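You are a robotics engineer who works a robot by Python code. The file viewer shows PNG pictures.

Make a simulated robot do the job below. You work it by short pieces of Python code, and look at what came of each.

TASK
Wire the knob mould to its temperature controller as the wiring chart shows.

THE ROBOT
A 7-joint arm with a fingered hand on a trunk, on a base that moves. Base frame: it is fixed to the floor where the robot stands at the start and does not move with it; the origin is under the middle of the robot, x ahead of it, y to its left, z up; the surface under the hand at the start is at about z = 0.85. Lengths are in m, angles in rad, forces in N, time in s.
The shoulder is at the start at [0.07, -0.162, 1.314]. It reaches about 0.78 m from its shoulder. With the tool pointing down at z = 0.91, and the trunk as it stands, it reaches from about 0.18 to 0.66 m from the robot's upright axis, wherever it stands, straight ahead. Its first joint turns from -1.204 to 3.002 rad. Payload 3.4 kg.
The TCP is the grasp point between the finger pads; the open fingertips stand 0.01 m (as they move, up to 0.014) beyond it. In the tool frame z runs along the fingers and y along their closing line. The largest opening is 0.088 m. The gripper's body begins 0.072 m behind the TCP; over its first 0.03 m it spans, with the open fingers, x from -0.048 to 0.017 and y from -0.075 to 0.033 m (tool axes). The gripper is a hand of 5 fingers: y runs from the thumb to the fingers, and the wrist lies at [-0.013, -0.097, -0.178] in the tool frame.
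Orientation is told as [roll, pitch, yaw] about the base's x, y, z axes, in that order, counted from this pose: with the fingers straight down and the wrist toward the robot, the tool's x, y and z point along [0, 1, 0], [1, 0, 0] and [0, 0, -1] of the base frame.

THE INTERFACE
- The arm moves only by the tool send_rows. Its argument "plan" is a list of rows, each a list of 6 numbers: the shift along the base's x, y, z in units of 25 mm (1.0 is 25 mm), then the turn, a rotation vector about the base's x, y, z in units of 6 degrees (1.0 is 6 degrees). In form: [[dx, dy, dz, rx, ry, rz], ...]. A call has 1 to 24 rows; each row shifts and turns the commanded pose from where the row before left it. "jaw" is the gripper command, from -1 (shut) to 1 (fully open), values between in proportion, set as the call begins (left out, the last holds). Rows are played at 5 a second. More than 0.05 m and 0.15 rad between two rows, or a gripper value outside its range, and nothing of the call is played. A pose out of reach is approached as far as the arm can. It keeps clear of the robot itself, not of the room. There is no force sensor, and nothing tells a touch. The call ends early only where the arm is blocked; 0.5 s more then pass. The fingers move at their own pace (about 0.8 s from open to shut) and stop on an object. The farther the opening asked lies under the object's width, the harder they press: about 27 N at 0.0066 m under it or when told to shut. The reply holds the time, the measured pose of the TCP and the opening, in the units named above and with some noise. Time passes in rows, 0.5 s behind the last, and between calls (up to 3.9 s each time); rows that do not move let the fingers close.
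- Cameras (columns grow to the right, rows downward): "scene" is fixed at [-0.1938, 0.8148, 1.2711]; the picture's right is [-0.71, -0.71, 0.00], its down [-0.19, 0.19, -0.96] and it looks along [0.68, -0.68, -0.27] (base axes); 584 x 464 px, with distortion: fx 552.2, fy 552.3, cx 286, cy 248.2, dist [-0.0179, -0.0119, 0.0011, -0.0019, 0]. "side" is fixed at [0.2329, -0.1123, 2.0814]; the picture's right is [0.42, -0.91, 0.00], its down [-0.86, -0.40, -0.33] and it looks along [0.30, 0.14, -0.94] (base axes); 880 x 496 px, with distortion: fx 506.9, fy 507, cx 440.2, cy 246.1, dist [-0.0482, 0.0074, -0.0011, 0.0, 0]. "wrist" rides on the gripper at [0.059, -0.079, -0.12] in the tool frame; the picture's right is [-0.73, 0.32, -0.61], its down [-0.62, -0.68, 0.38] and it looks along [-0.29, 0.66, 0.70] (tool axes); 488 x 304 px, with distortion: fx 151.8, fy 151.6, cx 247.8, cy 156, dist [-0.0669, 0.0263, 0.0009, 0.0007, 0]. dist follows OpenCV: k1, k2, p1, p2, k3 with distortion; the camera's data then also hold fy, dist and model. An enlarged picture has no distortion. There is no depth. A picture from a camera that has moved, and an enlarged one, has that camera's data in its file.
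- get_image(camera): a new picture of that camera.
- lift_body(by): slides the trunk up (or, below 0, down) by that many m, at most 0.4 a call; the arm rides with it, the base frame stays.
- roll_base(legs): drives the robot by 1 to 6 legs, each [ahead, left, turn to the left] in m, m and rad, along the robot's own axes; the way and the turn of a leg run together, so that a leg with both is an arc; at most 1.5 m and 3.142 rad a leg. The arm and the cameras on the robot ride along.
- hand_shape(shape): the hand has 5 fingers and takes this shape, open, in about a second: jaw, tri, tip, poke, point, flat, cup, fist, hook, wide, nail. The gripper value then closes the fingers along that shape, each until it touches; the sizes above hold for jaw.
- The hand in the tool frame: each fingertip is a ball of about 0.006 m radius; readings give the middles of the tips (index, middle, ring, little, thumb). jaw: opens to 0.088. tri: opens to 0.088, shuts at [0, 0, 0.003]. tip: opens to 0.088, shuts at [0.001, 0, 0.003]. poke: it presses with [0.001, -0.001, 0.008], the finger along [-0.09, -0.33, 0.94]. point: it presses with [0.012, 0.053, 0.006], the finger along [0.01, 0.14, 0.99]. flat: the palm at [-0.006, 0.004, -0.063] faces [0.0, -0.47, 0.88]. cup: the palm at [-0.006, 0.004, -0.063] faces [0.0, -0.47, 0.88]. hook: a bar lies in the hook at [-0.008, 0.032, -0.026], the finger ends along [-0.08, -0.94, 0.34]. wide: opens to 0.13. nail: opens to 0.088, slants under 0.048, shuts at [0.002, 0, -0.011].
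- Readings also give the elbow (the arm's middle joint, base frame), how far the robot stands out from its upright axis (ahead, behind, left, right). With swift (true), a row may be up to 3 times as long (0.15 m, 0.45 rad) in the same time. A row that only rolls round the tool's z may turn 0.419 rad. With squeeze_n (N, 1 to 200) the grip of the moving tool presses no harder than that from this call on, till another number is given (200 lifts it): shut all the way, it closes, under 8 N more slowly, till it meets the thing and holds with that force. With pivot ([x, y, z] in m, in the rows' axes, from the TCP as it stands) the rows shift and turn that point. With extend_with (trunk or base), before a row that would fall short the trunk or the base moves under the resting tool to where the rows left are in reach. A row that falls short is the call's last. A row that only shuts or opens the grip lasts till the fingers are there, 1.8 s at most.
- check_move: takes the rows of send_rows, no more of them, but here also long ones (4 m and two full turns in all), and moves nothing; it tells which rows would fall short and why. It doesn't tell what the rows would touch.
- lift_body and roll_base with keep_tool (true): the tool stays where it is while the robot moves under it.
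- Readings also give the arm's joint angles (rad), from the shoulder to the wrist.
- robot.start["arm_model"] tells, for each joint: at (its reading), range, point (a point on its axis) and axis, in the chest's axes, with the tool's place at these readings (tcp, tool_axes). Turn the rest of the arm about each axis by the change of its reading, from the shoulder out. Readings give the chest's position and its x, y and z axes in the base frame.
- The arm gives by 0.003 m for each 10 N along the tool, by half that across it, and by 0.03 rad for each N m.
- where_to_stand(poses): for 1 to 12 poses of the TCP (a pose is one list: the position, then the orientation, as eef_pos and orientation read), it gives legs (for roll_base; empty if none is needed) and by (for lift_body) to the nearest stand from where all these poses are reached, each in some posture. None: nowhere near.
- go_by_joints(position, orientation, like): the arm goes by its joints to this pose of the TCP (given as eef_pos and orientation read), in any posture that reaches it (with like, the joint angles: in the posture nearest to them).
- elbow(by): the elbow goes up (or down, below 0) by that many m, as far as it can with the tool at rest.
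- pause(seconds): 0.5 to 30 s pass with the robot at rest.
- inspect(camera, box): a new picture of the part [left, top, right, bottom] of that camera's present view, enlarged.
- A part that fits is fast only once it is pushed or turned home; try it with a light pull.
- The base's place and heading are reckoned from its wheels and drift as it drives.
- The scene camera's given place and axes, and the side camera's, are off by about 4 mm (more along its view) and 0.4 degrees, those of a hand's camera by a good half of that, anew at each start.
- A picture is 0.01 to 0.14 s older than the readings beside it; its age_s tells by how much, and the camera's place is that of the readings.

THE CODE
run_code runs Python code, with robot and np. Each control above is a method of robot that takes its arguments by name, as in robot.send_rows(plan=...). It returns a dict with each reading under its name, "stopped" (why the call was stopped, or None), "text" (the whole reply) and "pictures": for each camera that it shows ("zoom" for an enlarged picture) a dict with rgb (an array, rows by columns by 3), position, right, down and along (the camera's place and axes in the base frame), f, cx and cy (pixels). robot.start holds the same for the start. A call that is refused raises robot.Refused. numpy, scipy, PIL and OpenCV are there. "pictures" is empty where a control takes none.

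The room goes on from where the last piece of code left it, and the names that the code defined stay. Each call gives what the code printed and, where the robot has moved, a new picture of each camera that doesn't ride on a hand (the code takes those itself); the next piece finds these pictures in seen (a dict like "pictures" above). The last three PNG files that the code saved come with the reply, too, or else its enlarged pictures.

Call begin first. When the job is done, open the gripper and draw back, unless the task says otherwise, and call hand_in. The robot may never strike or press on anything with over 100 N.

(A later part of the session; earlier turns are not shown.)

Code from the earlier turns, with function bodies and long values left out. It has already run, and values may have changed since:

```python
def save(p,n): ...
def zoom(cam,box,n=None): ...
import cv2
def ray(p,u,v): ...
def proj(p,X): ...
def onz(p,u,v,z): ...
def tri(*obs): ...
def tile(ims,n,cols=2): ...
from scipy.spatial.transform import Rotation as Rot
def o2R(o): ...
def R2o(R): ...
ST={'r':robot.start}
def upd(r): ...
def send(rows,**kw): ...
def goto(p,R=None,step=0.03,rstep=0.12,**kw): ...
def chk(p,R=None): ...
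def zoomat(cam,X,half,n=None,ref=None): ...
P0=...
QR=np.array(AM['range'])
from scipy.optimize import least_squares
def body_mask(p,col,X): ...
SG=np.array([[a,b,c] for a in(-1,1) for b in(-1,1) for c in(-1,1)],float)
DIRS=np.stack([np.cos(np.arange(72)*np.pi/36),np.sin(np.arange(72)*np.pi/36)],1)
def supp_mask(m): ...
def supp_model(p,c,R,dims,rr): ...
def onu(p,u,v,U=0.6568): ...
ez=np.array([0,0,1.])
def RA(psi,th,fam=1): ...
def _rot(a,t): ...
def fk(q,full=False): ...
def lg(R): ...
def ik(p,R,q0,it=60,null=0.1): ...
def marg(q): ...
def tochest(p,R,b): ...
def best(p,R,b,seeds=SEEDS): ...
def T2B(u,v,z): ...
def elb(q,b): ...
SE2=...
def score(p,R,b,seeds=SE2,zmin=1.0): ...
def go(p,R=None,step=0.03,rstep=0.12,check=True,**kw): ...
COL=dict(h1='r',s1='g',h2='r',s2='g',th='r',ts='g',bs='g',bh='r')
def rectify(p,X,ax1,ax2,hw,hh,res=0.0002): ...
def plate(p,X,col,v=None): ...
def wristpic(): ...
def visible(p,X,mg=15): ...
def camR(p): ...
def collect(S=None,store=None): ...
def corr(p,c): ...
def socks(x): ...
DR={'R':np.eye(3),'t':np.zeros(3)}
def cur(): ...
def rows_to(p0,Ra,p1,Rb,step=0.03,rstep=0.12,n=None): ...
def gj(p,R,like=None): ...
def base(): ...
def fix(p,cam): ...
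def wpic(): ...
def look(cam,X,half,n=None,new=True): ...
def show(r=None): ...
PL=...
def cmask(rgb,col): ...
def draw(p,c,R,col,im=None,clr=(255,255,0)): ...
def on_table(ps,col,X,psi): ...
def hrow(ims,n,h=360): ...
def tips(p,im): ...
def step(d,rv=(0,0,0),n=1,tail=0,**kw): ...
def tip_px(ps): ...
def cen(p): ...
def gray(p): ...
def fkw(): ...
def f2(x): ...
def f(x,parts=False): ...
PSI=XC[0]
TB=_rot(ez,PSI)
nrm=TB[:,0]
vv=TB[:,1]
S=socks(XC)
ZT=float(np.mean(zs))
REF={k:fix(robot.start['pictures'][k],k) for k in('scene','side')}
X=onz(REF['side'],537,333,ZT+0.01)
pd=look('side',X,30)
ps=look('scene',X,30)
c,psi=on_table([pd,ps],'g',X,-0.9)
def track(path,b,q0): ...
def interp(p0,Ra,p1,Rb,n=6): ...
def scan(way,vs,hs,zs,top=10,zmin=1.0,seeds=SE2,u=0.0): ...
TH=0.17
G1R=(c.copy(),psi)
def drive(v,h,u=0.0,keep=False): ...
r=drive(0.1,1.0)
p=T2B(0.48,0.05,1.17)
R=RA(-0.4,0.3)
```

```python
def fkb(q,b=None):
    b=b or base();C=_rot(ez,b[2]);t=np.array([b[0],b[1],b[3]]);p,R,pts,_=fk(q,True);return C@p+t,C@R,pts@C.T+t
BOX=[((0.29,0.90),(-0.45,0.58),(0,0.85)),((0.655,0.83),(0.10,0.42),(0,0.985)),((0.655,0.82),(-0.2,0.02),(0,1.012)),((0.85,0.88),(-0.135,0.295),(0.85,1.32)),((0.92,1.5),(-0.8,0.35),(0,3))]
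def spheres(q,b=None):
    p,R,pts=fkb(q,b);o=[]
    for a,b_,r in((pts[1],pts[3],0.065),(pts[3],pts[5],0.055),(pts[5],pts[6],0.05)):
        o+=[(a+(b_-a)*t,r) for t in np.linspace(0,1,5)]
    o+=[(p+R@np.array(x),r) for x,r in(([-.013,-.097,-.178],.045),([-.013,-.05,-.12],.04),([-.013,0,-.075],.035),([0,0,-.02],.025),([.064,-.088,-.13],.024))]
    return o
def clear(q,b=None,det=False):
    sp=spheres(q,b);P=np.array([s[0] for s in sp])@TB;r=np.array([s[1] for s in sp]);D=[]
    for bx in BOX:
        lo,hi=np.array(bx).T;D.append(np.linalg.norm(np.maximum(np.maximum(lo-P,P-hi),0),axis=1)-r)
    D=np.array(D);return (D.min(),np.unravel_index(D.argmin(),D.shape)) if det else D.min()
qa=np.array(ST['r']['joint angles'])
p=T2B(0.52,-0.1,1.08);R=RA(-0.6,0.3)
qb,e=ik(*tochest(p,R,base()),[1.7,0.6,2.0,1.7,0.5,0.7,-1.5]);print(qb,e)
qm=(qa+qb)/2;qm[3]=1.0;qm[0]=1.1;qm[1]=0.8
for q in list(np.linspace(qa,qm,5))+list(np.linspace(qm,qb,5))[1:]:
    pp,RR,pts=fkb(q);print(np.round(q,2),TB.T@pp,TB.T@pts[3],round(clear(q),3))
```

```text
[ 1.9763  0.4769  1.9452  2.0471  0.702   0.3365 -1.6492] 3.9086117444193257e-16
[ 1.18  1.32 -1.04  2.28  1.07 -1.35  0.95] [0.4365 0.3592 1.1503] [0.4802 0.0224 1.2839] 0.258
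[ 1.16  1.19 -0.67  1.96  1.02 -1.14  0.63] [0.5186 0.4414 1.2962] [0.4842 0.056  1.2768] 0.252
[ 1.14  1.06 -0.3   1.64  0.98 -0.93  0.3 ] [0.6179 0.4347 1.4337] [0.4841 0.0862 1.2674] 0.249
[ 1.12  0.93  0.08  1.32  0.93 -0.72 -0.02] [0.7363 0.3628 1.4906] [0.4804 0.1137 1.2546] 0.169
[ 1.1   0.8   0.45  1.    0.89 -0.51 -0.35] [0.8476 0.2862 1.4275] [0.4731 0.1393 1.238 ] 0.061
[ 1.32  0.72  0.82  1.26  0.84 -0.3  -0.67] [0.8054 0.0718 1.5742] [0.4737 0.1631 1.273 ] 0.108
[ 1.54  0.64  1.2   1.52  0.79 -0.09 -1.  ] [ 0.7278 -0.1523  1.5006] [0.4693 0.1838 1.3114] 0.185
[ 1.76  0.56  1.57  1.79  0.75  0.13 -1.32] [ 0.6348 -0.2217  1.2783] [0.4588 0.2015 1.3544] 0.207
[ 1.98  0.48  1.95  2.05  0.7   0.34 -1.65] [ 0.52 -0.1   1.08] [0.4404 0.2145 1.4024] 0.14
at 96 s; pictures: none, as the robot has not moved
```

```python
def jplan(qa,qb,N=9,umax=0.62,zmin=1.06,zmax=1.3):
    b=base()
    def f(x):
        Q=np.vstack([qa,x.reshape(-1,7),qb]);o=[np.diff(Q,axis=0).ravel()];P=[]
        for q in Q:P.append(TB.T@fkb(q,b)[0])
        P=np.array(P);o.append(4*np.diff(P,axis=0).ravel())
        for q,p in zip(Q[1:-1],P[1:-1]):
            o.append(5*np.maximum(0,0.2-np.minimum(q-QR[:,0],QR[:,1]-q)))
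            o.append([20*max(0,p[0]-umax),20*max(0,zmin-p[2]),20*max(0,p[2]-zmax),20*max(0,0.38-p[0])])
        return np.concatenate(o)
    o=least_squares(f,np.linspace(qa,qb,N+1)[1:-1].ravel(),max_nfev=30)
    Q=np.vstack([qa,o.x.reshape(-1,7),qb])
    for q in Q:
        pp,RR,pts=fkb(q);print(np.round(q,2),np.round(TB.T@pp,2),np.round(TB.T@pts[3],2),round(clear(q),3))
    return Q
Q=jplan(qa,qb)
```

```text
[ 1.18  1.32 -1.04  2.28  1.07 -1.35  0.95] [0.44 0.36 1.15] [0.48 0.02 1.28] 0.258
[ 0.84  1.26 -0.56  2.2   0.98 -1.22  0.63] [0.47 0.4  1.2 ] [0.48 0.03 1.25] 0.235
[ 0.55  1.05 -0.05  2.14  0.89 -1.22  0.32] [0.51 0.41 1.25] [0.46 0.04 1.19] 0.2
[ 0.38  0.7   0.45  2.15  0.82 -1.16  0.03] [0.56 0.38 1.28] [0.41 0.07 1.11] 0.191
[ 0.38  0.31  0.85  2.21  0.8  -1.   -0.25] [0.6 0.3 1.3] [0.34 0.13 1.05] 0.133
[ 0.54 -0.02  1.18  2.29  0.79 -0.78 -0.53] [0.62 0.19 1.3 ] [0.28 0.22 1.05] 0.134
[ 0.84 -0.19  1.48  2.31  0.77 -0.5  -0.81] [0.62 0.08 1.26] [0.26 0.3  1.1 ] 0.19
[ 1.22 -0.13  1.73  2.22  0.74 -0.2  -1.1 ] [ 0.61 -0.    1.21] [0.31 0.34 1.2 ] 0.191
[ 1.62  0.1   1.9   2.14  0.72  0.09 -1.38] [ 0.58 -0.07  1.15] [0.38 0.32 1.31] 0.151
[ 1.98  0.48  1.95  2.05  0.7   0.34 -1.65] [ 0.52 -0.1   1.08] [0.44 0.21 1.4 ] 0.14
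at 96 s; pictures: none, as the robot has not moved
```

```python
def jrun(Q,idx):
    for i in idx:
        p,R,_=fkb(Q[i])
        try: gj(p,R,Q[i]);show()
        except robot.Refused as e: print(i,'refused',e);return False
    return True
jrun(Q,[2,4,6,8,9])
```

```text
t 98.2 uvz [0.5135 0.4091 1.2481] ori [-0.144 -0.512  1.221] w 0.0339 q [0.64, 1.26, -0.29, 2.15, 0.9, -1.03, 0.5]  
4 refused it found no way there; nothing moved
at 98 s; pictures: scene, side
```

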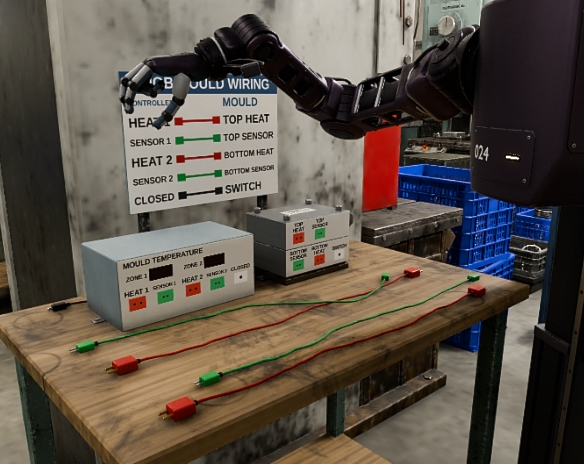

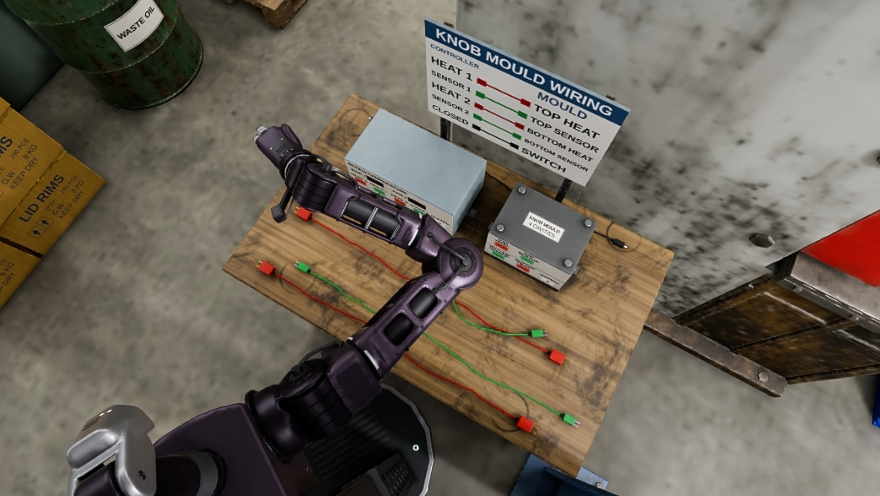

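```python
print(ST['r']['elbow'])
r=upd(robot.elbow(by=-0.1));print(r['text'])
jrun(Q,[3,4,5,6,7,8,9])
```

```text
[0.4713, -0.0255, 1.2431]
t: 99.2
eef_pos: [0.5433, 0.3685, 1.2474]
orientation: [-0.142, -0.512, 1.22]
width: 0.0334
shape: tri
fingertips: [[0.0082, 0.0218, 0.003], [-0.0071, 0.0214, 0.0035], [-0.0214, -0.0065, -0.0469], [-0.0299, -0.0073, -0.0511], [0.0007, -0.0231, 0.0028]]
joint angles: [0.557, 0.88, 0.072, 2.145, 0.846, -1.374, 0.195]
elbow: [0.4526, 0.0392, 1.1558]
trunk travel left (down, up): [-0.795, 0.145]
robot x, y, heading: [0.0074, 0.0978, 0.98]
stands out: [0.557, 0.261, 0.261, 0.478]
chest position: [0.0119, 0.0975, 1.3069]
chest axes: [[0.5555, 0.8315, -0.0009], [-0.8315, 0.5555, 0.0017], [0.0019, -0.0002, 1.0]]
t 102.0 uvz [0.5593 0.3765 1.2828] ori [-0.05  -0.853  1.06 ] w 0.0334 q [-0.36, 1.42, 0.54, 2.16, 0.51, -0.56, 0.96]  
t 104.6 uvz [0.6021 0.2961 1.3024] ori [ 0.39  -1.191  0.424] w 0.0334 q [0.17, 2.06, -0.74, 2.22, 2.34, 1.15, -0.36]  
5 refused it found no way there; nothing moved
at 105 s; pictures: scene, side
```

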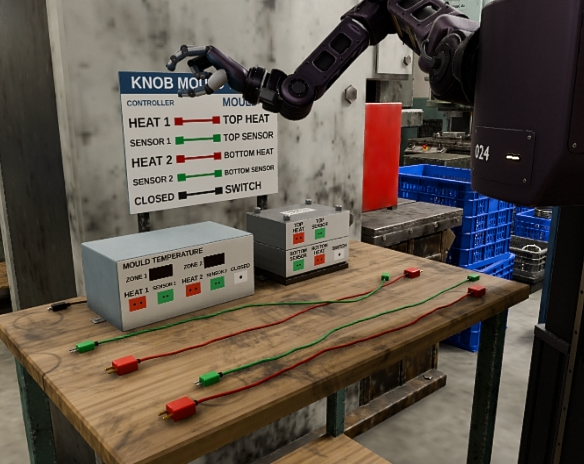

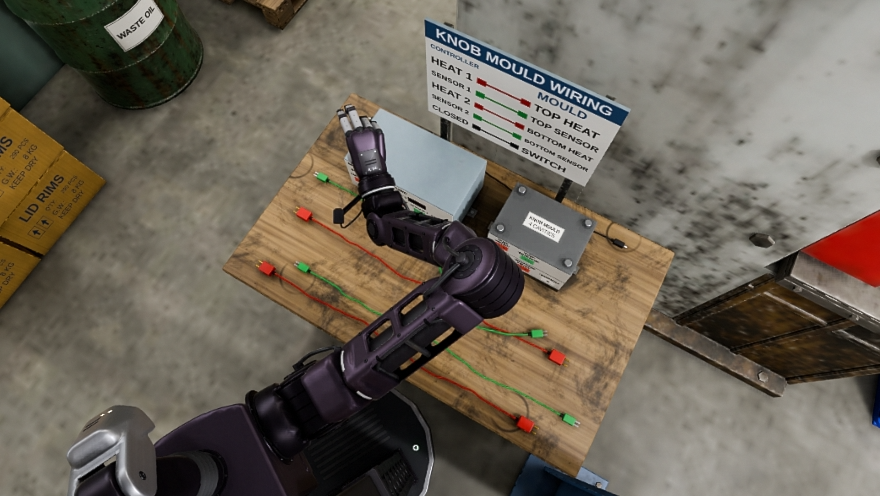

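```python
SE3=[np.array(s) for s in ([1.4,0.8,-2.1,1.4,-2.3,1.1,-0.6],[1.4,0.8,-2.1,1.4,0.8,-1.1,2.5],[-0.6,2.0,-1.4,1.5,0.5,0.7,-1.3],[-0.6,2.0,-1.4,1.5,-2.3,-0.7,1.5],[-0.6,2.0,-1.4,1.5,-1.5,0.9,0],[0.3,1.5,-2,1.5,1.5,-0.9,2])]
poses=[('h1',S['h1']-0.017*nrm,RA(PSI,0.3)),('s2',S['s2']-0.017*nrm,RA(PSI,0.17)),('bs',S['bs']-0.017*nrm,RA(PSI,0.17)),('sw',S['sw']-0.017*nrm,RA(PSI,0.17)),('g1L',P0['g1L'],RA(1.49,0.17)),('g1R',G1R[0],RA(G1R[1],0.17))]
print([p[0] for p in poses])
def sc2(p,R,b):
    o=[(m,q) for m,q in best(p,R,b,SE3) if elb(q,b)[2]>1.0 and q[2]<0.5]
    return o[0] if o else (-1,np.zeros(7))
for v in [0.05,0.2,0.35]:
  for h in [0.9,1.4,1.9]:
    for z in [1.15,1.3]:
        xy=T2B(0,v,0);b=(xy[0],xy[1],h,z);o=[sc2(p,R,b) for _,p,R in poses]
        print(v,h,z,np.round([a[0] for a in o],2),np.round(o[2][1],1).tolist())
```

```text
['h1', 's2', 'bs', 'sw', 'g1L', 'g1R']
0.05 0.9 1.15 [-1.   -1.    0.35  0.48 -1.    0.44] [-0.7, 2.2, -0.3, 1.6, -1.4, 1.1, -0.3]
0.05 0.9 1.3 [-1.    0.02  0.15  0.37 -1.    0.27] [1.3, 1.3, -2.1, 1.3, -1.9, 1.3, -0.3]
0.05 1.4 1.15 [-1.    0.34  0.47  0.65  0.43  0.52] [-0.2, 2.1, -1.5, 1.6, -1.1, 0.6, -0.6]
0.05 1.4 1.3 [-1.    0.13  0.77  0.81 -1.    0.47] [-0.4, 1.7, -1.2, 1.3, -1.3, 0.6, -0.3]
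0.05 1.9 1.15 [ 0.14  0.61  0.39  0.12  0.78 -1.  ] [-0.8, 1.5, -2.1, 1.3, -2.0, -0.8, 0.9]
0.05 1.9 1.3 [-1.    0.59  0.51 -1.    0.43 -1.  ] [-0.6, 1.2, -2.1, 0.9, -2.3, -0.6, 1.4]
0.2 0.9 1.15 [-1.    0.26  0.49  0.61  0.39  0.43] [-0.3, 2.1, -0.9, 1.6, -1.5, 0.8, -0.5]
0.2 0.9 1.3 [0.02 0.11 0.41 0.82 0.61 0.17] [0.8, 1.5, -1.8, 1.3, -1.9, 1.0, -0.5]
0.2 1.4 1.15 [0.31 0.44 0.63 0.3  0.62 0.02] [-0.4, 1.9, -1.9, 1.4, 0.3, 0.3, -1.9]
0.2 1.4 1.3 [ 0.13  0.53  0.77 -1.    0.74 -1.  ] [-0.4, 1.5, -1.8, 1.0, -0.3, 0.3, -1.2]
0.2 1.9 1.15 [ 0.6   0.49  0.09 -1.    0.6  -1.  ] [-1.1, 1.0, -2.3, 0.8, -1.5, -1.0, 0.8]
0.2 1.9 1.3 [ 0.63  0.62 -1.   -1.    0.42 -1.  ] [0.0, 0.0, 0.0, 0.0, 0.0, 0.0, 0.0]
0.35 0.9 1.15 [ 0.23  0.43  0.62 -1.    0.4  -1.  ] [0.2, 1.9, -1.5, 1.2, 1.7, -0.7, 2.2]
0.35 0.9 1.3 [ 0.1   0.22  0.8  -1.    0.64 -1.  ] [-0.2, 1.5, -1.2, 0.8, -1.5, 0.6, -0.9]
0.35 1.4 1.15 [ 0.43  0.53  0.24 -1.    0.56 -1.  ] [-0.9, 1.3, -2.2, 0.8, -1.7, -0.8, 0.7]
0.35 1.4 1.3 [ 0.42  0.93 -1.   -1.    0.08 -1.  ] [0.0, 0.0, 0.0, 0.0, 0.0, 0.0, 0.0]
0.35 1.9 1.15 [ 0.57  0.23 -1.   -1.    0.15 -1.  ] [0.0, 0.0, 0.0, 0.0, 0.0, 0.0, 0.0]
0.35 1.9 1.3 [ 0.71  0.35 -1.   -1.    0.73 -1.  ] [0.0, 0.0, 0.0, 0.0, 0.0, 0.0, 0.0]
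at 105 s; pictures: none, as the robot has not moved
```

```python
c,psi=G1R
res=scan([(c,RA(psi,TH)),(S['bs']-0.06*nrm,RA(PSI,TH)),(S['bs']-0.015*nrm,RA(PSI,TH))],[0,0.05,0.1],[1.0,1.2,1.4],[1.2,1.3],top=10,seeds=SE3)
qa=np.array(ST['r']['joint angles'])
p=T2B(0.5,0.1,1.12);R=RA(0.3,0.17)
for m,q in best(p,R,base(),SE3): print(round(m,2),np.round(q,2),elb(q,base()))
```

```text
0.54 (0, 1.4, 1.3) [-0.3, 1.4, -1.7, 0.9, -0.1, 0.9, -0.6] [-0.1, 1.6, -1.3, 1.3, -1.5, 0.8, -0.3] [1.23 1.29]
0.52 (0.05, 1.4, 1.2) [-0.4, 1.6, -1.9, 1.2, 0.3, 0.9, -1.0] [-0.2, 2.0, -1.4, 1.5, -1.2, 0.6, -0.5] [1.19 1.29]
0.51 (0.05, 1.2, 1.2) [-0.4, 1.8, -1.5, 1.3, -0.4, 0.8, -0.5] [-0.3, 2.0, -1.0, 1.6, -1.5, 0.9, -0.3] [1.24 1.29]
0.51 (0, 1.4, 1.2) [-0.4, 1.7, -1.8, 1.3, -0.0, 0.8, -0.7] [-0.2, 2.0, -1.3, 1.5, -1.3, 0.7, -0.4] [1.22 1.29]
0.5 (0.1, 1.2, 1.2) [-0.4, 1.7, -1.7, 1.2, -0.2, 0.8, -0.8] [-0.2, 2.0, -1.2, 1.5, -1.4, 0.7, -0.4] [1.21 1.29]
0.49 (0.1, 1.2, 1.3) [-0.1, 1.3, -2.0, 0.7, -0.1, 0.9, -0.7] [0.1, 1.6, -1.3, 1.3, -1.7, 0.8, -0.3] [1.21 1.29]
0.47 (0.05, 1.4, 1.3) [-0.5, 1.3, -1.7, 0.8, 0.1, 0.9, -0.8] [-0.1, 1.6, -1.4, 1.3, -1.4, 0.7, -0.3] [1.2 1.3]
0.47 (0.1, 1.0, 1.2) [-0.5, 1.8, -1.2, 1.3, -0.7, 0.9, -0.4] [-0.5, 2.0, -0.6, 1.6, -1.6, 0.9, -0.3] [1.24 1.28]
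0.46 (0, 1.2, 1.2) [-0.4, 1.8, -1.3, 1.4, -0.5, 0.9, -0.3] [-0.5, 2.0, -0.7, 1.5, -1.4, 0.9, -0.3] [1.25 1.28]
0.46 (0.1, 1.2, 1.3) [-0.4, 1.4, -1.4, 0.7, -0.4, 1.0, -0.6] [-0.1, 1.6, -1.2, 1.3, -1.7, 0.8, -0.3] [1.22 1.29]
0.12 [-0.21  2.37 -0.48  2.39 -1.7   1.16 -0.01] [ 0.4074 -0.0003  1.5127]
0.11 [-0.13  2.26 -0.47  2.39 -1.72  1.3  -0.04] [ 0.4143 -0.0291  1.4923]
at 105 s; pictures: none, as the robot has not moved
```

```python
drive(0.05,1.36);show()
qa=np.array(ST['r']['joint angles'])
p=T2B(0.48,-0.08,1.1);R=RA(-0.4,0.2)
qb,e=ik(*tochest(p,R,base()),[-0.3,2.0,-1.2,1.7,-1.2,0.8,-0.3]);print(qb,e)
Q=jplan(qa,qb,N=6,zmax=1.35)
```

```text
base uv [0.0022 0.0515 0.    ] (np.float64(1.3599265025192633), np.float64(1.3093))
t 106.5 uvz [0.4833 0.4559 1.3023] ori [ 0.384 -1.191  0.806] w 0.0334 q [0.16, 2.06, -0.73, 2.22, 2.34, 1.15, -0.37]  
[-0.3256  2.3855 -1.6445  2.2191 -1.2319  0.3097 -0.153 ] 9.335217111347003e-14
[ 0.16  2.06 -0.73  2.22  2.34  1.15 -0.37] [0.48 0.46 1.3 ] [0.45 0.06 1.44] 0.314
[ 0.11  2.22 -1.01  2.15  1.76  1.01 -0.33] [0.47 0.41 1.23] [0.43 0.06 1.48] 0.277
[ 0.06  2.33 -1.18  2.08  1.17  0.88 -0.3 ] [0.47 0.33 1.16] [0.41 0.07 1.5 ] 0.247
[ 0.02  2.37 -1.28  2.05  0.57  0.75 -0.27] [0.47 0.23 1.11] [0.4  0.07 1.51] 0.211
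[-0.06  2.37 -1.36  2.08 -0.02  0.61 -0.23] [0.47 0.12 1.07] [0.4  0.09 1.51] 0.189
[-0.18  2.37 -1.48  2.15 -0.62  0.47 -0.19] [0.48 0.01 1.07] [0.41 0.11 1.51] 0.171
[-0.33  2.39 -1.64  2.22 -1.23  0.31 -0.15] [ 0.48 -0.08  1.1 ] [0.41 0.13 1.51] 0.184
at 107 s; pictures: scene, side
```

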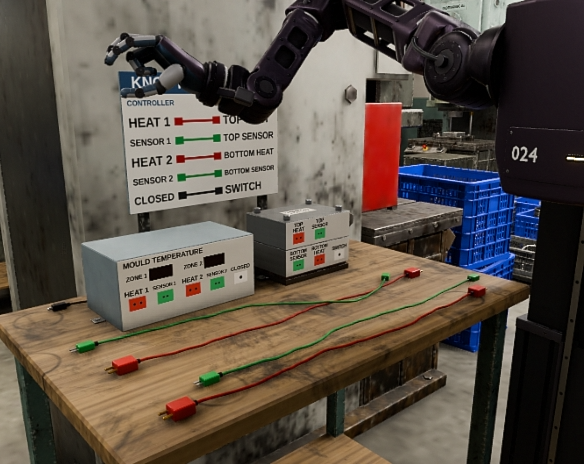

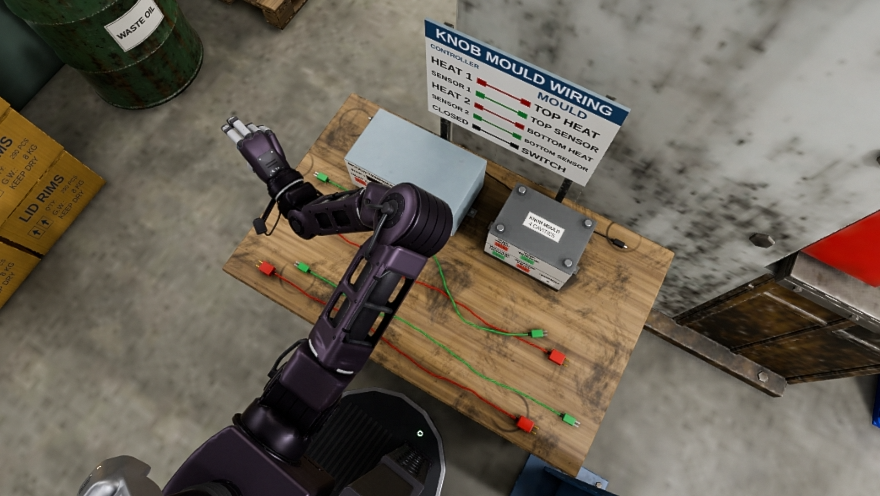

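```python
def crun(Q):
    for q in Q:
        p,R,_=fkb(q);go(p,R,step=0.04,rstep=0.14);show()
crun(Q[1:])
save(wpic(),'a.png')
```

```text
t 108.5 uvz [0.4717 0.408  1.2331] ori [-0.612 -0.834  1.956] w 0.0334 q [0.08, 2.24, -0.99, 2.16, 1.79, 1.03, -0.34]  
t 110.0 uvz [0.4692 0.3252 1.163 ] ori [-0.695 -0.279  2.349] w 0.0334 q [-0.1, 2.38, -1.17, 2.09, 1.27, 1.02, -0.37]  
t 111.5 uvz [0.4703 0.2249 1.1068] ori [-0.506  0.158  2.733] w 0.0334 q [-0.28, 2.45, -1.27, 2.06, 0.88, 0.93, -0.55]  
t 113.1 uvz [0.4716 0.1199 1.0694] ori [-0.154  0.348 -3.017] w 0.0334 q [-0.48, 2.46, -1.31, 2.1, 0.6, 0.71, -0.8]  
t 114.5 uvz [0.4778 0.0059 1.0716] ori [ 0.142  0.26  -2.444] w 0.0334 q [-0.57, 2.42, -1.44, 2.17, 0.3, 0.4, -1.07]  
t 116.4 uvz [ 0.4816 -0.0787  1.0989] ori [ 0.208 -0.005 -1.97 ] w 0.0334 q [-0.69, 2.39, -1.56, 2.23, 0.01, 0.1, -1.31]
at 116 s; pictures: scene, side, a.png
```

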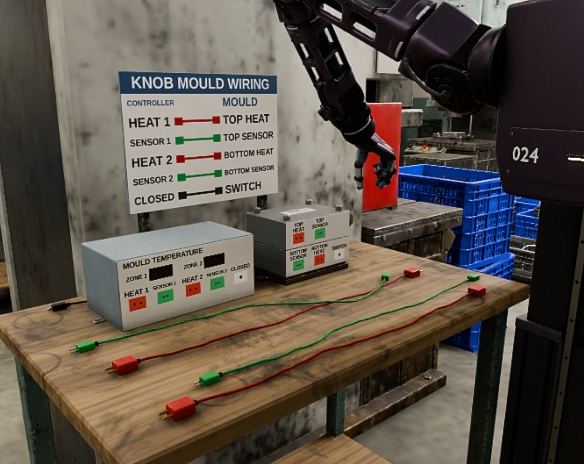

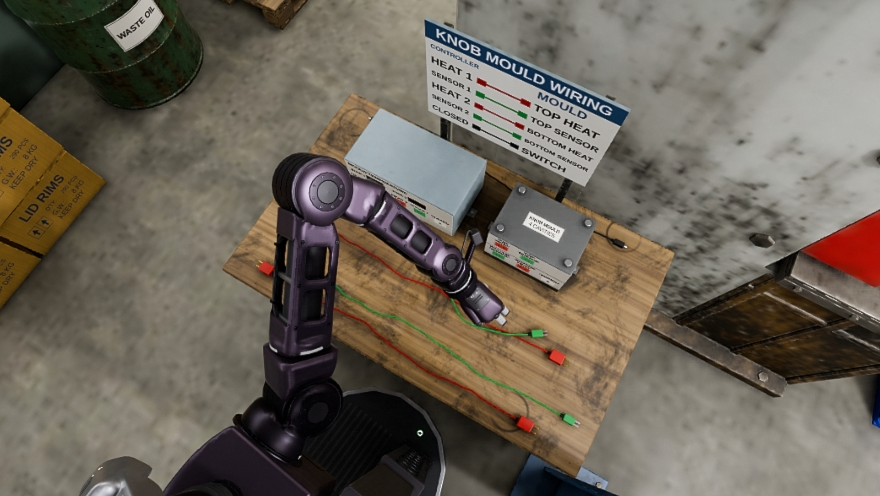

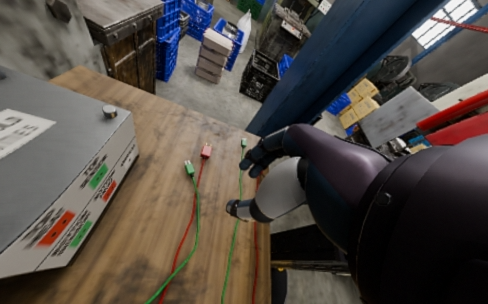

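```python
def sight(store,keys=None):
    pw=wpic();got=[]
    for k in (keys or COL):
        if not visible(pw,S[k]):continue
        D=S[k]-pw['position'];d=np.linalg.norm(D)
        if D@nrm<0.18*d:continue
        z=look('wrist',S[k],int(max(40,0.09*152/d)),new=False);o=plate(z,S[k],COL[k])
        if o is not None: store.append((S[k].copy(),{a:b for a,b in z.items() if a!='rgb'},o[0]));got.append((k,int(o[1])))
    print(got)
def mv(p,R,t):
    q=dict(p);q['position']=R@p['position']+t
    for k in('right','down','along'):q[k]=R@p[k]
    return q
def register(store,apply=True):
    cen_=np.mean([s[0] for s in store],0)
    def tf(x):
        R=_rot(ez,x[3]);return R,cen_-R@cen_+x[:3]
    def f(x):
        R,t=tf(x);return np.r_[np.concatenate([(proj(mv(p,R,t),X)[0]-uv)/p['f']*np.linalg.norm(X-p['position'])*1000 for X,p,uv in store]),x[2]/0.002,x[3]/0.02]
    o=least_squares(f,np.zeros(4),x_scale=0.001,loss='soft_l1');R,t=tf(o.x)
    print('drift uvz',TB.T@o.x[:3],'yaw',round(o.x[3],4),'rms',o.fun[:-2].std().round(2),len(store))
    if apply:DR['R']=R@DR['R'];DR['t']=R@DR['t']+t
upd(robot.lift_body(by=-0.05));st=[]
for p,R in [(T2B(0.5,-0.1,0.96),RA(0.1,0.45)),(T2B(0.5,-0.16,0.95),RA(-0.2,0.3)),(T2B(0.5,0.05,0.95),RA(0.3,0.5))]:
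    go(p,R);show();sight(st)
register(st);save(REF['wrist'],'a.png')
```

```text
t 119.2 uvz [ 0.5023 -0.0993  0.9599] ori [ 0.45   0.002 -1.474] w 0.0334 q [-0.74, 1.96, -1.44, 2.28, -0.01, -0.87, -1.49]  
[('th', 848), ('ts', 848), ('bs', 821), ('bh', 855)]
t 120.3 uvz [ 0.4986 -0.159   0.9481] ori [ 0.299  0.003 -1.767] w 0.0334 q [-0.69, 1.92, -1.57, 2.05, -0.06, -0.38, -1.33]  
[('bh', 865)]
t 122.1 uvz [0.5003 0.0489 0.9511] ori [ 0.495 -0.011 -1.271] w 0.0334 q [-0.83, 2.11, -0.9, 2.42, 0.44, -1.08, -1.85]  
[('s2', 788), ('th', 851), ('ts', 849), ('bs', 832), ('bh', 873)]
drift uvz [ 0.0019  0.0133 -0.0005] yaw 0.016 rms 0.68 10
at 122 s; pictures: scene, side, a.png
```

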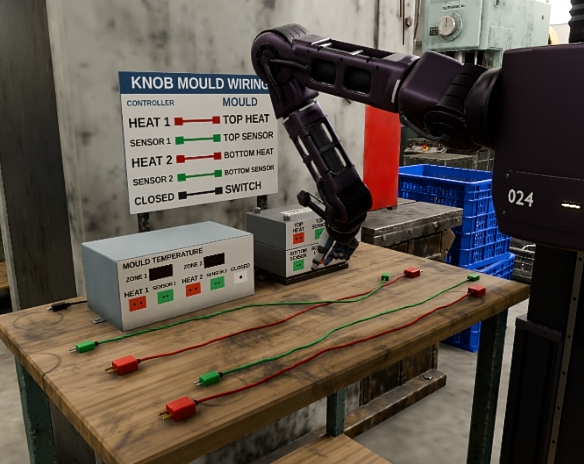

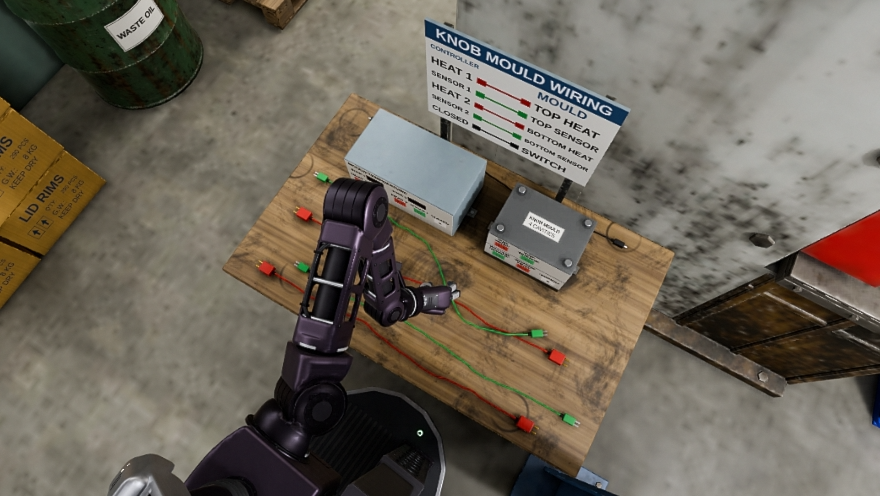

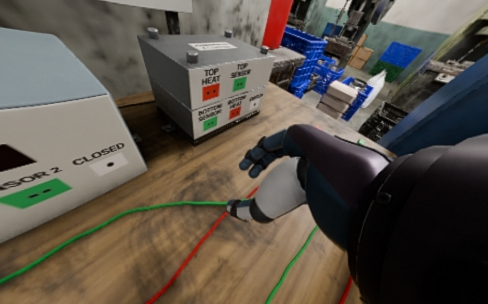

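```python
go(T2B(0.5,-0.12,0.96),RA(-0.5,0.17));show()
p,R=cur();pc=p+R@[0.059,-0.079,-0.12]
def grid(pi):
    im=np.ascontiguousarray(pi['rgb']).copy()
    for ax,clr in ((nrm,(255,0,0)),(vv,(0,255,0)),(ez,(0,128,255))):
        uv=proj(pi,pc+np.outer(np.arange(-4,5)*0.01,ax))
        for k,a in enumerate(uv):cv2.circle(im,(int(a[0]),int(a[1])),3 if k>4 else 2,clr,-1)
    return im
ps=look('scene',pc,50);pd=look('side',pc,55)
hrow([grid(ps),grid(pd)],'a.png',462)
```

```text
t 124.2 uvz [ 0.5029 -0.121   0.9596] ori [ 0.174  0.01  -2.071] w 0.0334 q [-0.88, 2.04, -1.42, 1.93, 0.55, 0.17, -1.69]
at 124 s; pictures: scene, side, a.png
```

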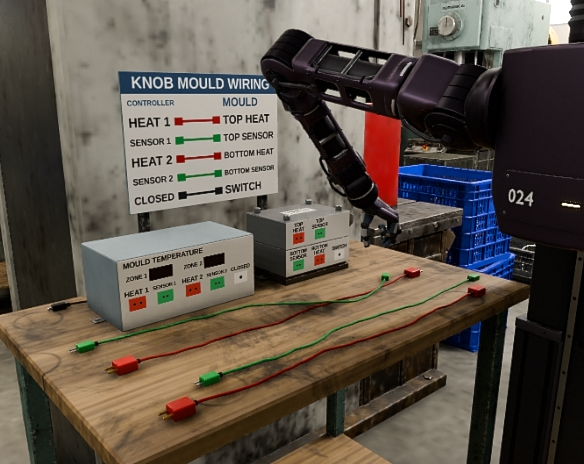

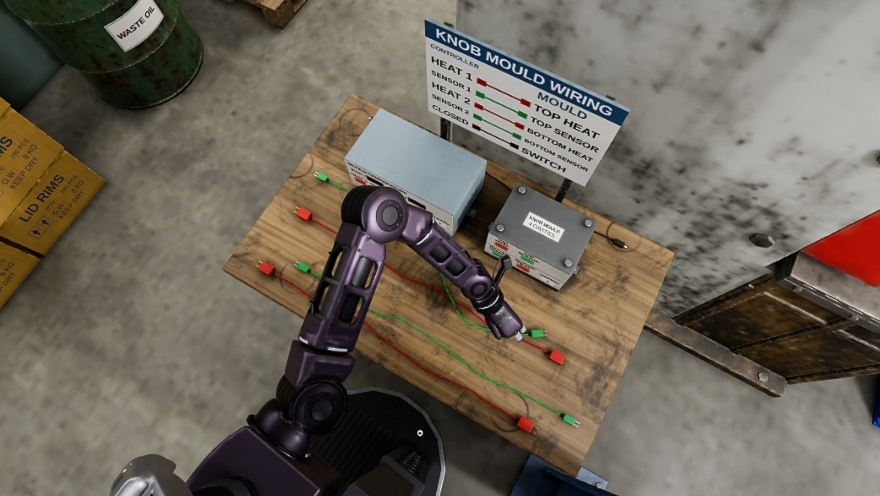

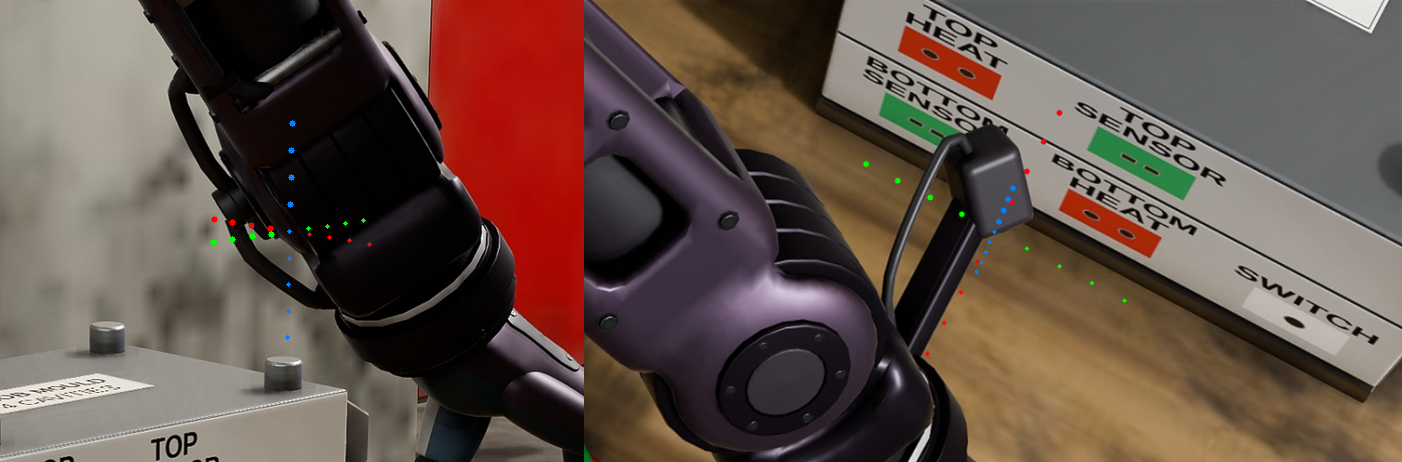

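```python
def spheres(q,b=None):
    p,R,pts=fkb(q,b);o=[]
    for a,b_,r in((pts[1],pts[3],0.065),(pts[3],pts[5],0.05),(pts[5],pts[6],0.045)):
        o+=[(a+(b_-a)*t,r) for t in np.linspace(0,1,5)]
    return o+hand_sph(p,R)
HS=(([-.013,-.097,-.178],.045),([-.013,-.072,-.145],.04),([-.013,-.03,-.1],.033),([-.013,0.01,-.072],.03),([.0625,-.087,-.128],.02))
def hand_sph(p,R): return [(p+R@np.array(x),r) for x,r in HS]
BOX=[((0.29,0.90),(-0.45,0.58),(0,0.85)),((0.655,0.83),(0.105,0.42),(0,0.987)),((0.655,0.82),(-0.2,0.017),(0,0.999)),((0.665,0.685),(-0.19,-0.17),(0,1.012)),((0.665,0.685),(-0.013,0.007),(0,1.012)),((0.85,0.88),(-0.135,0.295),(0.85,1.32)),((0.92,1.5),(-0.8,0.35),(0,3))]
def hclear(p,R):
    sp=hand_sph(p,R);P=np.array([s[0] for s in sp])@TB;r=np.array([s[1] for s in sp])
    return np.round(np.min([np.linalg.norm(np.maximum(np.maximum(np.array(bx)[:,0]-P,P-np.array(bx)[:,1]),0),axis=1)-r for bx in BOX],0),3)
def grip_pose(c,psi,th,back=0.003,up=0.0003):
    a=np.array([np.cos(psi),np.sin(psi),0]);R=RA(psi,th)
    p=np.r_[c[:2],0]-a*(back+0.003*np.sin(th));p[2]=ZT+0.0035*np.cos(th)+0.0068*np.sin(th)+0.0072+up
    return p,R
c,psi=G1R
p,R=grip_pose(c,psi,0.2);print(TB.T@p,hclear(p,R))
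go(p+[0,0,0.09],R);go(p+[0,0,0.035],R,jaw=-0.2);show()
pw=look('wrist',c,42);ps=look('scene',c,30);pd=look('side',c+[0,0,0.08],70)
c2,psi2=on_table([pw],'g',c,psi)
hrow([draw(q,c,_rot(ez,psi),'g') for q in(pw,ps,pd)],'a.png',360)
```

```text
[ 0.5338 -0.1923  0.8614] [0.029 0.043 0.074 0.049 0.009]
t 126.8 uvz [ 0.5337 -0.1896  0.895 ] ori [ 0.2   -0.004 -2.649] w 0.0348 q [-1.0, 1.6, -1.24, 1.19, 0.14, 0.79, -0.85]  
plug uvz [ 0.5332 -0.1945  0.8553] psi -1.031 rms 1.22
at 127 s; pictures: scene, side, a.png
```

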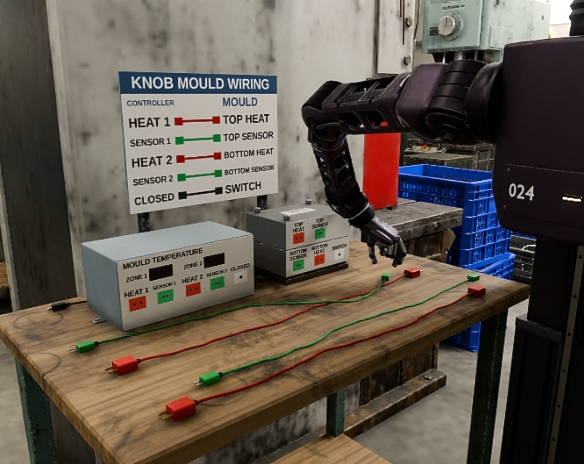

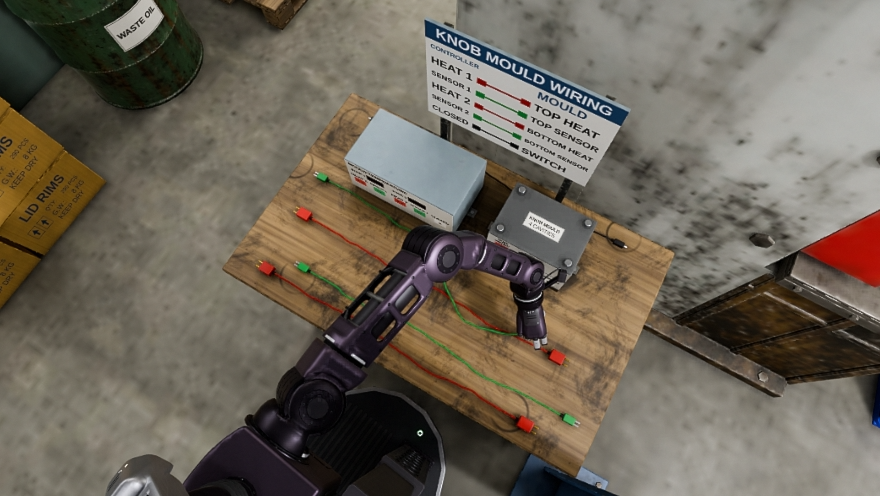

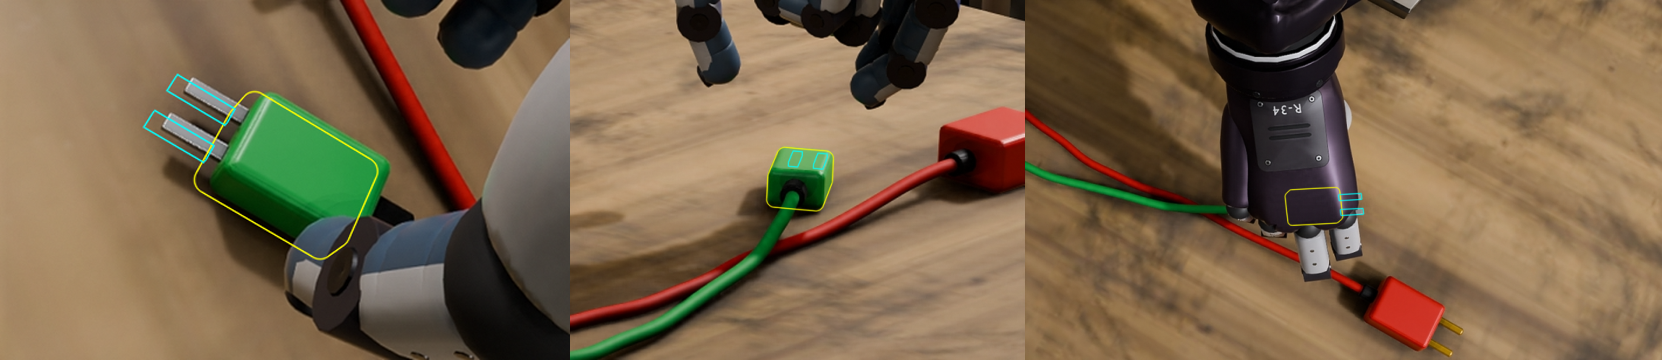

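```python
def parts(col):
    m=PL[col];d=np.array(m['d']);o=[(SG*(d/2-m['rr']),m['rr'])]
    for sy in([-1,1] if m['py'] else [0]):
        if col=='g': o.append((np.array([d[0]/2+m['pl']/2,sy*m['py'],0])+SG*[m['pl']/2,m['pw'][0]/2,m['pw'][1]/2],0.0))
        else:
            r=m['pw'][0]/2;o.append((np.array([[d[0]/2,sy*m['py'],0],[d[0]/2+m['pl']-r*0.85,sy*m['py'],0]]),r))
    return o
def pj(p,X):
    D=X-p['position'];w=D@p['along'];return np.stack([p['cx']+p['f']*(D@p['right'])/w,p['cy']+p['f']*(D@p['down'])/w],-1),p['f']/w
def samples(p,c,R,col):
    out=[];polys=[]
    for k,(V,r) in enumerate(parts(col)):
        uv,s=pj(p,c+V@R.T);idx=cv2.convexHull(uv.astype(np.float32),returnPoints=False)[:,0] if len(V)>2 else np.array([0,1])
        ce=uv.mean(0);n=len(idx);nn=[]
        for a in range(n):
            i,j=idx[a],idx[(a+1)%n];e=uv[j]-uv[i];L=np.linalg.norm(e);N=np.array([e[1],-e[0]])/max(L,1e-9)
            if n>2 and N@(uv[i]-ce)<0:N=-N
            nn.append(N);m=max(1,int(L/s.mean()/(0.0012 if k==0 else 0.0007)))
            for t in (np.arange(m)+.5)/m:out.append((k,V[i]+(V[j]-V[i])*t,r,N))
        if r>0:
            if n>2:
                for a in range(n):
                    N=nn[a]+nn[a-1];out.append((k,V[idx[a]],r,N/np.linalg.norm(N)))
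            else:
                e=uv[1]-uv[0];e/=np.linalg.norm(e)
                for an in(-0.6,-.2,.2,0.6):out.append((k,V[1],r,np.array([[np.cos(an),-np.sin(an)],[np.sin(an),np.cos(an)]])@e))
        polys.append(cv2.convexHull((uv[:,None]+DIRS[None,::3]*r*s[:,None,None]).reshape(-1,2).astype(np.float32)))
    res=[];front=(p['position']-c)@R[:,0]>PL[col]['d'][0]/2;x0=PL[col]['d'][0]/2
    for k,X,r,N in out:
        uv,s=pj(p,c+R@X);q=uv+N*r*s;ok=True
        for j,pl in enumerate(polys):
            if j==k:continue
            if j==0 and front and k>0:continue
            if cv2.pointPolygonTest(pl,(float(q[0]),float(q[1])),True)>-0.0005*s:ok=False
        if k>0 and X[0]<x0+0.0012:ok=False
        if k==0 and X[0]<-x0+0.003:
            ub,sb=pj(p,c+R@np.array([[-x0-0.001,0,0],[-x0-0.005,0,0]]))
            if np.min(np.linalg.norm(ub-q,axis=1))<0.0045*s:ok=False
        if ok:res.append((k,X,r,N,q,s))
    return res
def prep(p,col):
    if '_im' not in p: p['_im']=cv2.GaussianBlur(p['rgb'].astype(np.float32),(0,0),0.8)
    if '_m'+col not in p: p['_m'+col]=cmask(p['rgb'],col).astype(np.float32)
def edges(p,c,R,col,w,usepins=True,skip=None):
    prep(p,col);sm=samples(p,c,R,col);o=[];H,W=p['rgb'].shape[:2];ts=np.arange(-w-0.0006,w+0.00061,0.00005)
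    for k,X,r,N,q,s in sm:
        if k>0 and not usepins:continue
        if skip is not None and skip(p,k,X,q):continue
        P=(q+np.outer(ts*s,N)).astype(np.float32)
        if P.min()<1 or P[:,0].max()>W-2 or P[:,1].max()>H-2:continue
        pr=cv2.remap(p['_im'],P[None,:,0],P[None,:,1],cv2.INTER_LINEAR)[0]
        g=np.linalg.norm(pr[8:]-pr[:-8],axis=1);t=ts[4:-4];wt=np.exp(-0.5*(t/w)**2)*(np.abs(t)<=w)
        if k==0 and col!='k':
            m=cv2.remap(p['_m'+col],P[None,:,0],P[None,:,1],cv2.INTER_LINEAR)[0];m=np.r_[[m[0]]*8,m,[m[-1]]*8]
            wt=wt*np.clip(m[:-24]-m[24:],0,1)
        sc=g*wt;i=sc.argmax()
        if sc[i]>(10 if k==0 else 14):o.append((k,X,r,N,q+N*t[i]*s))
    return o
def fitplug(ps,c,R,col,ws=(0.0025,0.0015,0.001,0.0006,0.0005),dof=None,pts=(),shift=False,skip=None,verbose=True,sig=(0.01,0.15)):
    c=np.array(c,float);c0=c.copy();Rs=R.copy();ps=list(ps);base_=ps;sh=np.zeros(3)
    for it,w in enumerate(ws):
        cur_=[mv(p,np.eye(3),sh) if(shift and p['cam']=='wrist') else p for p in base_]
        for p in base_:prep(p,col)
        E=[edges(dict(p,_im=b['_im'],**{'_m'+col:b['_m'+col]}),c,R,col,w,w<=0.0012,skip) for p,b in zip(cur_,base_)]
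        A=[(np.array([e[1] for e in Ei]),np.array([e[2] for e in Ei]),np.array([e[3] for e in Ei]),np.array([e[4] for e in Ei])) if Ei else None for Ei in E]
        def un(x):
            y=x[:6]*(np.ones(6) if dof is None else np.array(dof));return c+y[:3],Rot.from_rotvec(y[3:]).as_matrix()@R
        def f(x):
            cc,RR=un(x);o=[]
            for p,a in zip(cur_,A):
                if a is None:continue
                uv,s=pj(p,cc+a[0]@RR.T-(x[6:] if(shift and p['cam']=='wrist') else 0));o.append((((uv-a[3])*a[2]).sum(1)/s+a[1])*1000)
            for i,X,uv0 in pts:
                p=cur_[i];uv,s=pj(p,cc+RR@np.array(X)-(x[6:] if(shift and p['cam']=='wrist') else 0));o+=[(uv-uv0)/s*1000]*6
            return np.r_[np.concatenate(o),(cc-c0)/sig[0]*0.15,lg(RR@Rs.T)/sig[1]*0.15,(sh+x[6:])/0.002*0.15,x[:6]*1e-2]
        o=least_squares(f,np.zeros(9),x_scale=[.001]*3+[.05]*3+[.001]*3,loss='cauchy',f_scale=max(0.15,w*250));c,R=un(o.x);sh=sh+o.x[6:]
    cur_=[mv(p,np.eye(3),sh) if(shift and p['cam']=='wrist') else p for p in base_]
    if verbose:
        e=Rot.from_matrix(TB.T@R).as_euler('xyz');print('plug uvz',TB.T@c,'roll,pitch,yaw',np.round(e,3),'n',[(sum(e_[0]==0 for e_ in Ei),sum(e_[0]>0 for e_ in Ei)) for Ei in E],'med',round(float(np.median(np.abs(o.fun[:-15]))),3),'shift',np.round(TB.T@sh*1000,1))
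    FIT['E']=E;FIT['ps']=cur_;FIT['sh']=sh
    return c,R
FIT={}
def fitims(c,R,col):
    o=[]
    for p,E in zip(FIT['ps'],FIT['E']):
        im=draw(p,c,R,col)
        for e in E:cv2.circle(im,(int(e[4][0]*16),int(e[4][1]*16)),20,(255,0,255),-1,cv2.LINE_AA,4)
        o.append(im)
    return o
c2,R2=fitplug([pw,ps],c,_rot(ez,psi),'g',shift=True);hrow(fitims(c2,R2,'g'),'a.png',462)
```

```text
Traceback (most recent call last):
  File "code37", line 90, in <module>
    c2,R2=fitplug([pw,ps],c,_rot(ez,psi),'g',shift=True);hrow(fitims(c2,R2,'g'),'a.png',462)
          ~~~~~~~^^^^^^^^^^^^^^^^^^^^^^^^^^^^^^^^^^^^^^^
  File "code37", line 64, in fitplug
    E=[edges(dict(p,_im=b['_im'],**{'_m'+col:b['_m'+col]}),c,R,col,w,w<=0.0012,skip) for p,b in zip(cur_,base_)]
       ~~~~~^^^^^^^^^^^^^^^^^^^^^^^^^^^^^^^^^^^^^^^^^^^^^^^^^^^^^^^^^^^^^^^^^^^^^^^^
  File "code37", line 45, in edges
    prep(p,col);sm=samples(p,c,R,col);o=[];H,W=p['rgb'].shape[:2];ts=np.arange(-w-0.0006,w+0.00061,0.00005)
                   ~~~~~~~^^^^^^^^^^^
  File "code37", line 37, in samples
    ub,sb=pj(p,c+R@np.array([[-x0-0.001,0,0],[-x0-0.005,0,0]]))
                 ~^~~~~~~~~~~~~~~~~~~~~~~~~~~~~~~~~~~~~~~~~~~~
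ValueError: matmul: Input operand 1 has a mismatch in its core dimension 0, with gufunc signature (n?,k),(k,m?)->(n?,m?) (size 2 is different from 3)
at 127 s; pictures: none, as the robot has not moved
```

```python
def samples(p,c,R,col):
    out=[];polys=[]
    for k,(V,r) in enumerate(parts(col)):
        uv,s=pj(p,c+V@R.T);idx=cv2.convexHull(uv.astype(np.float32),returnPoints=False)[:,0] if len(V)>2 else np.array([0,1])
        ce=uv.mean(0);n=len(idx);nn=[]
        for a in range(n):
            i,j=idx[a],idx[(a+1)%n];e=uv[j]-uv[i];L=np.linalg.norm(e);N=np.array([e[1],-e[0]])/max(L,1e-9)
            if n>2 and N@(uv[i]-ce)<0:N=-N
            nn.append(N);m=max(1,int(L/s.mean()/(0.0012 if k==0 else 0.0007)))
            for t in (np.arange(m)+.5)/m:out.append((k,V[i]+(V[j]-V[i])*t,r,N))
        if r>0:
            if n>2:
                for a in range(n):
                    N=nn[a]+nn[a-1];out.append((k,V[idx[a]],r,N/np.linalg.norm(N)))
            else:
                e=uv[1]-uv[0];e/=np.linalg.norm(e)
                for an in(-0.6,-.2,.2,0.6):out.append((k,V[1],r,np.array([[np.cos(an),-np.sin(an)],[np.sin(an),np.cos(an)]])@e))
        polys.append(cv2.convexHull((uv[:,None]+DIRS[None,::3]*r*s[:,None,None]).reshape(-1,2).astype(np.float32)))
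    res=[];front=(p['position']-c)@R[:,0]>PL[col]['d'][0]/2;x0=PL[col]['d'][0]/2
    ub,sb=pj(p,c+np.array([[-x0-0.001,0,0],[-x0-0.005,0,0]])@R.T)
    for k,X,r,N in out:
        uv,s=pj(p,c+R@X);q=uv+N*r*s;ok=True
        for j,pl in enumerate(polys):
            if j==k:continue
            if j==0 and front and k>0:continue
            if cv2.pointPolygonTest(pl,(float(q[0]),float(q[1])),True)>-0.0005*s:ok=False
        if k>0 and X[0]<x0+0.0012:ok=False
        if k==0 and X[0]<-x0+0.003 and np.min(np.linalg.norm(ub-q,axis=1))<0.0045*s:ok=False
        if ok:res.append((k,X,r,N,q,s))
    return res
c2,R2=fitplug([pw,ps],c,_rot(ez,psi),'g',shift=True,ws=(0.004,0.003,0.002,0.001,0.0006,0.0005));hrow(fitims(c2,R2,'g'),'a.png',462)
```

```text
plug uvz [ 0.5344 -0.1939  0.8564] roll,pitch,yaw [ 0.012  0.016 -1.   ] n [(43, 69), (38, 0)] med 0.058 shift [ 0.6 -0.2 -0.6]
at 127 s; pictures: a.png
```

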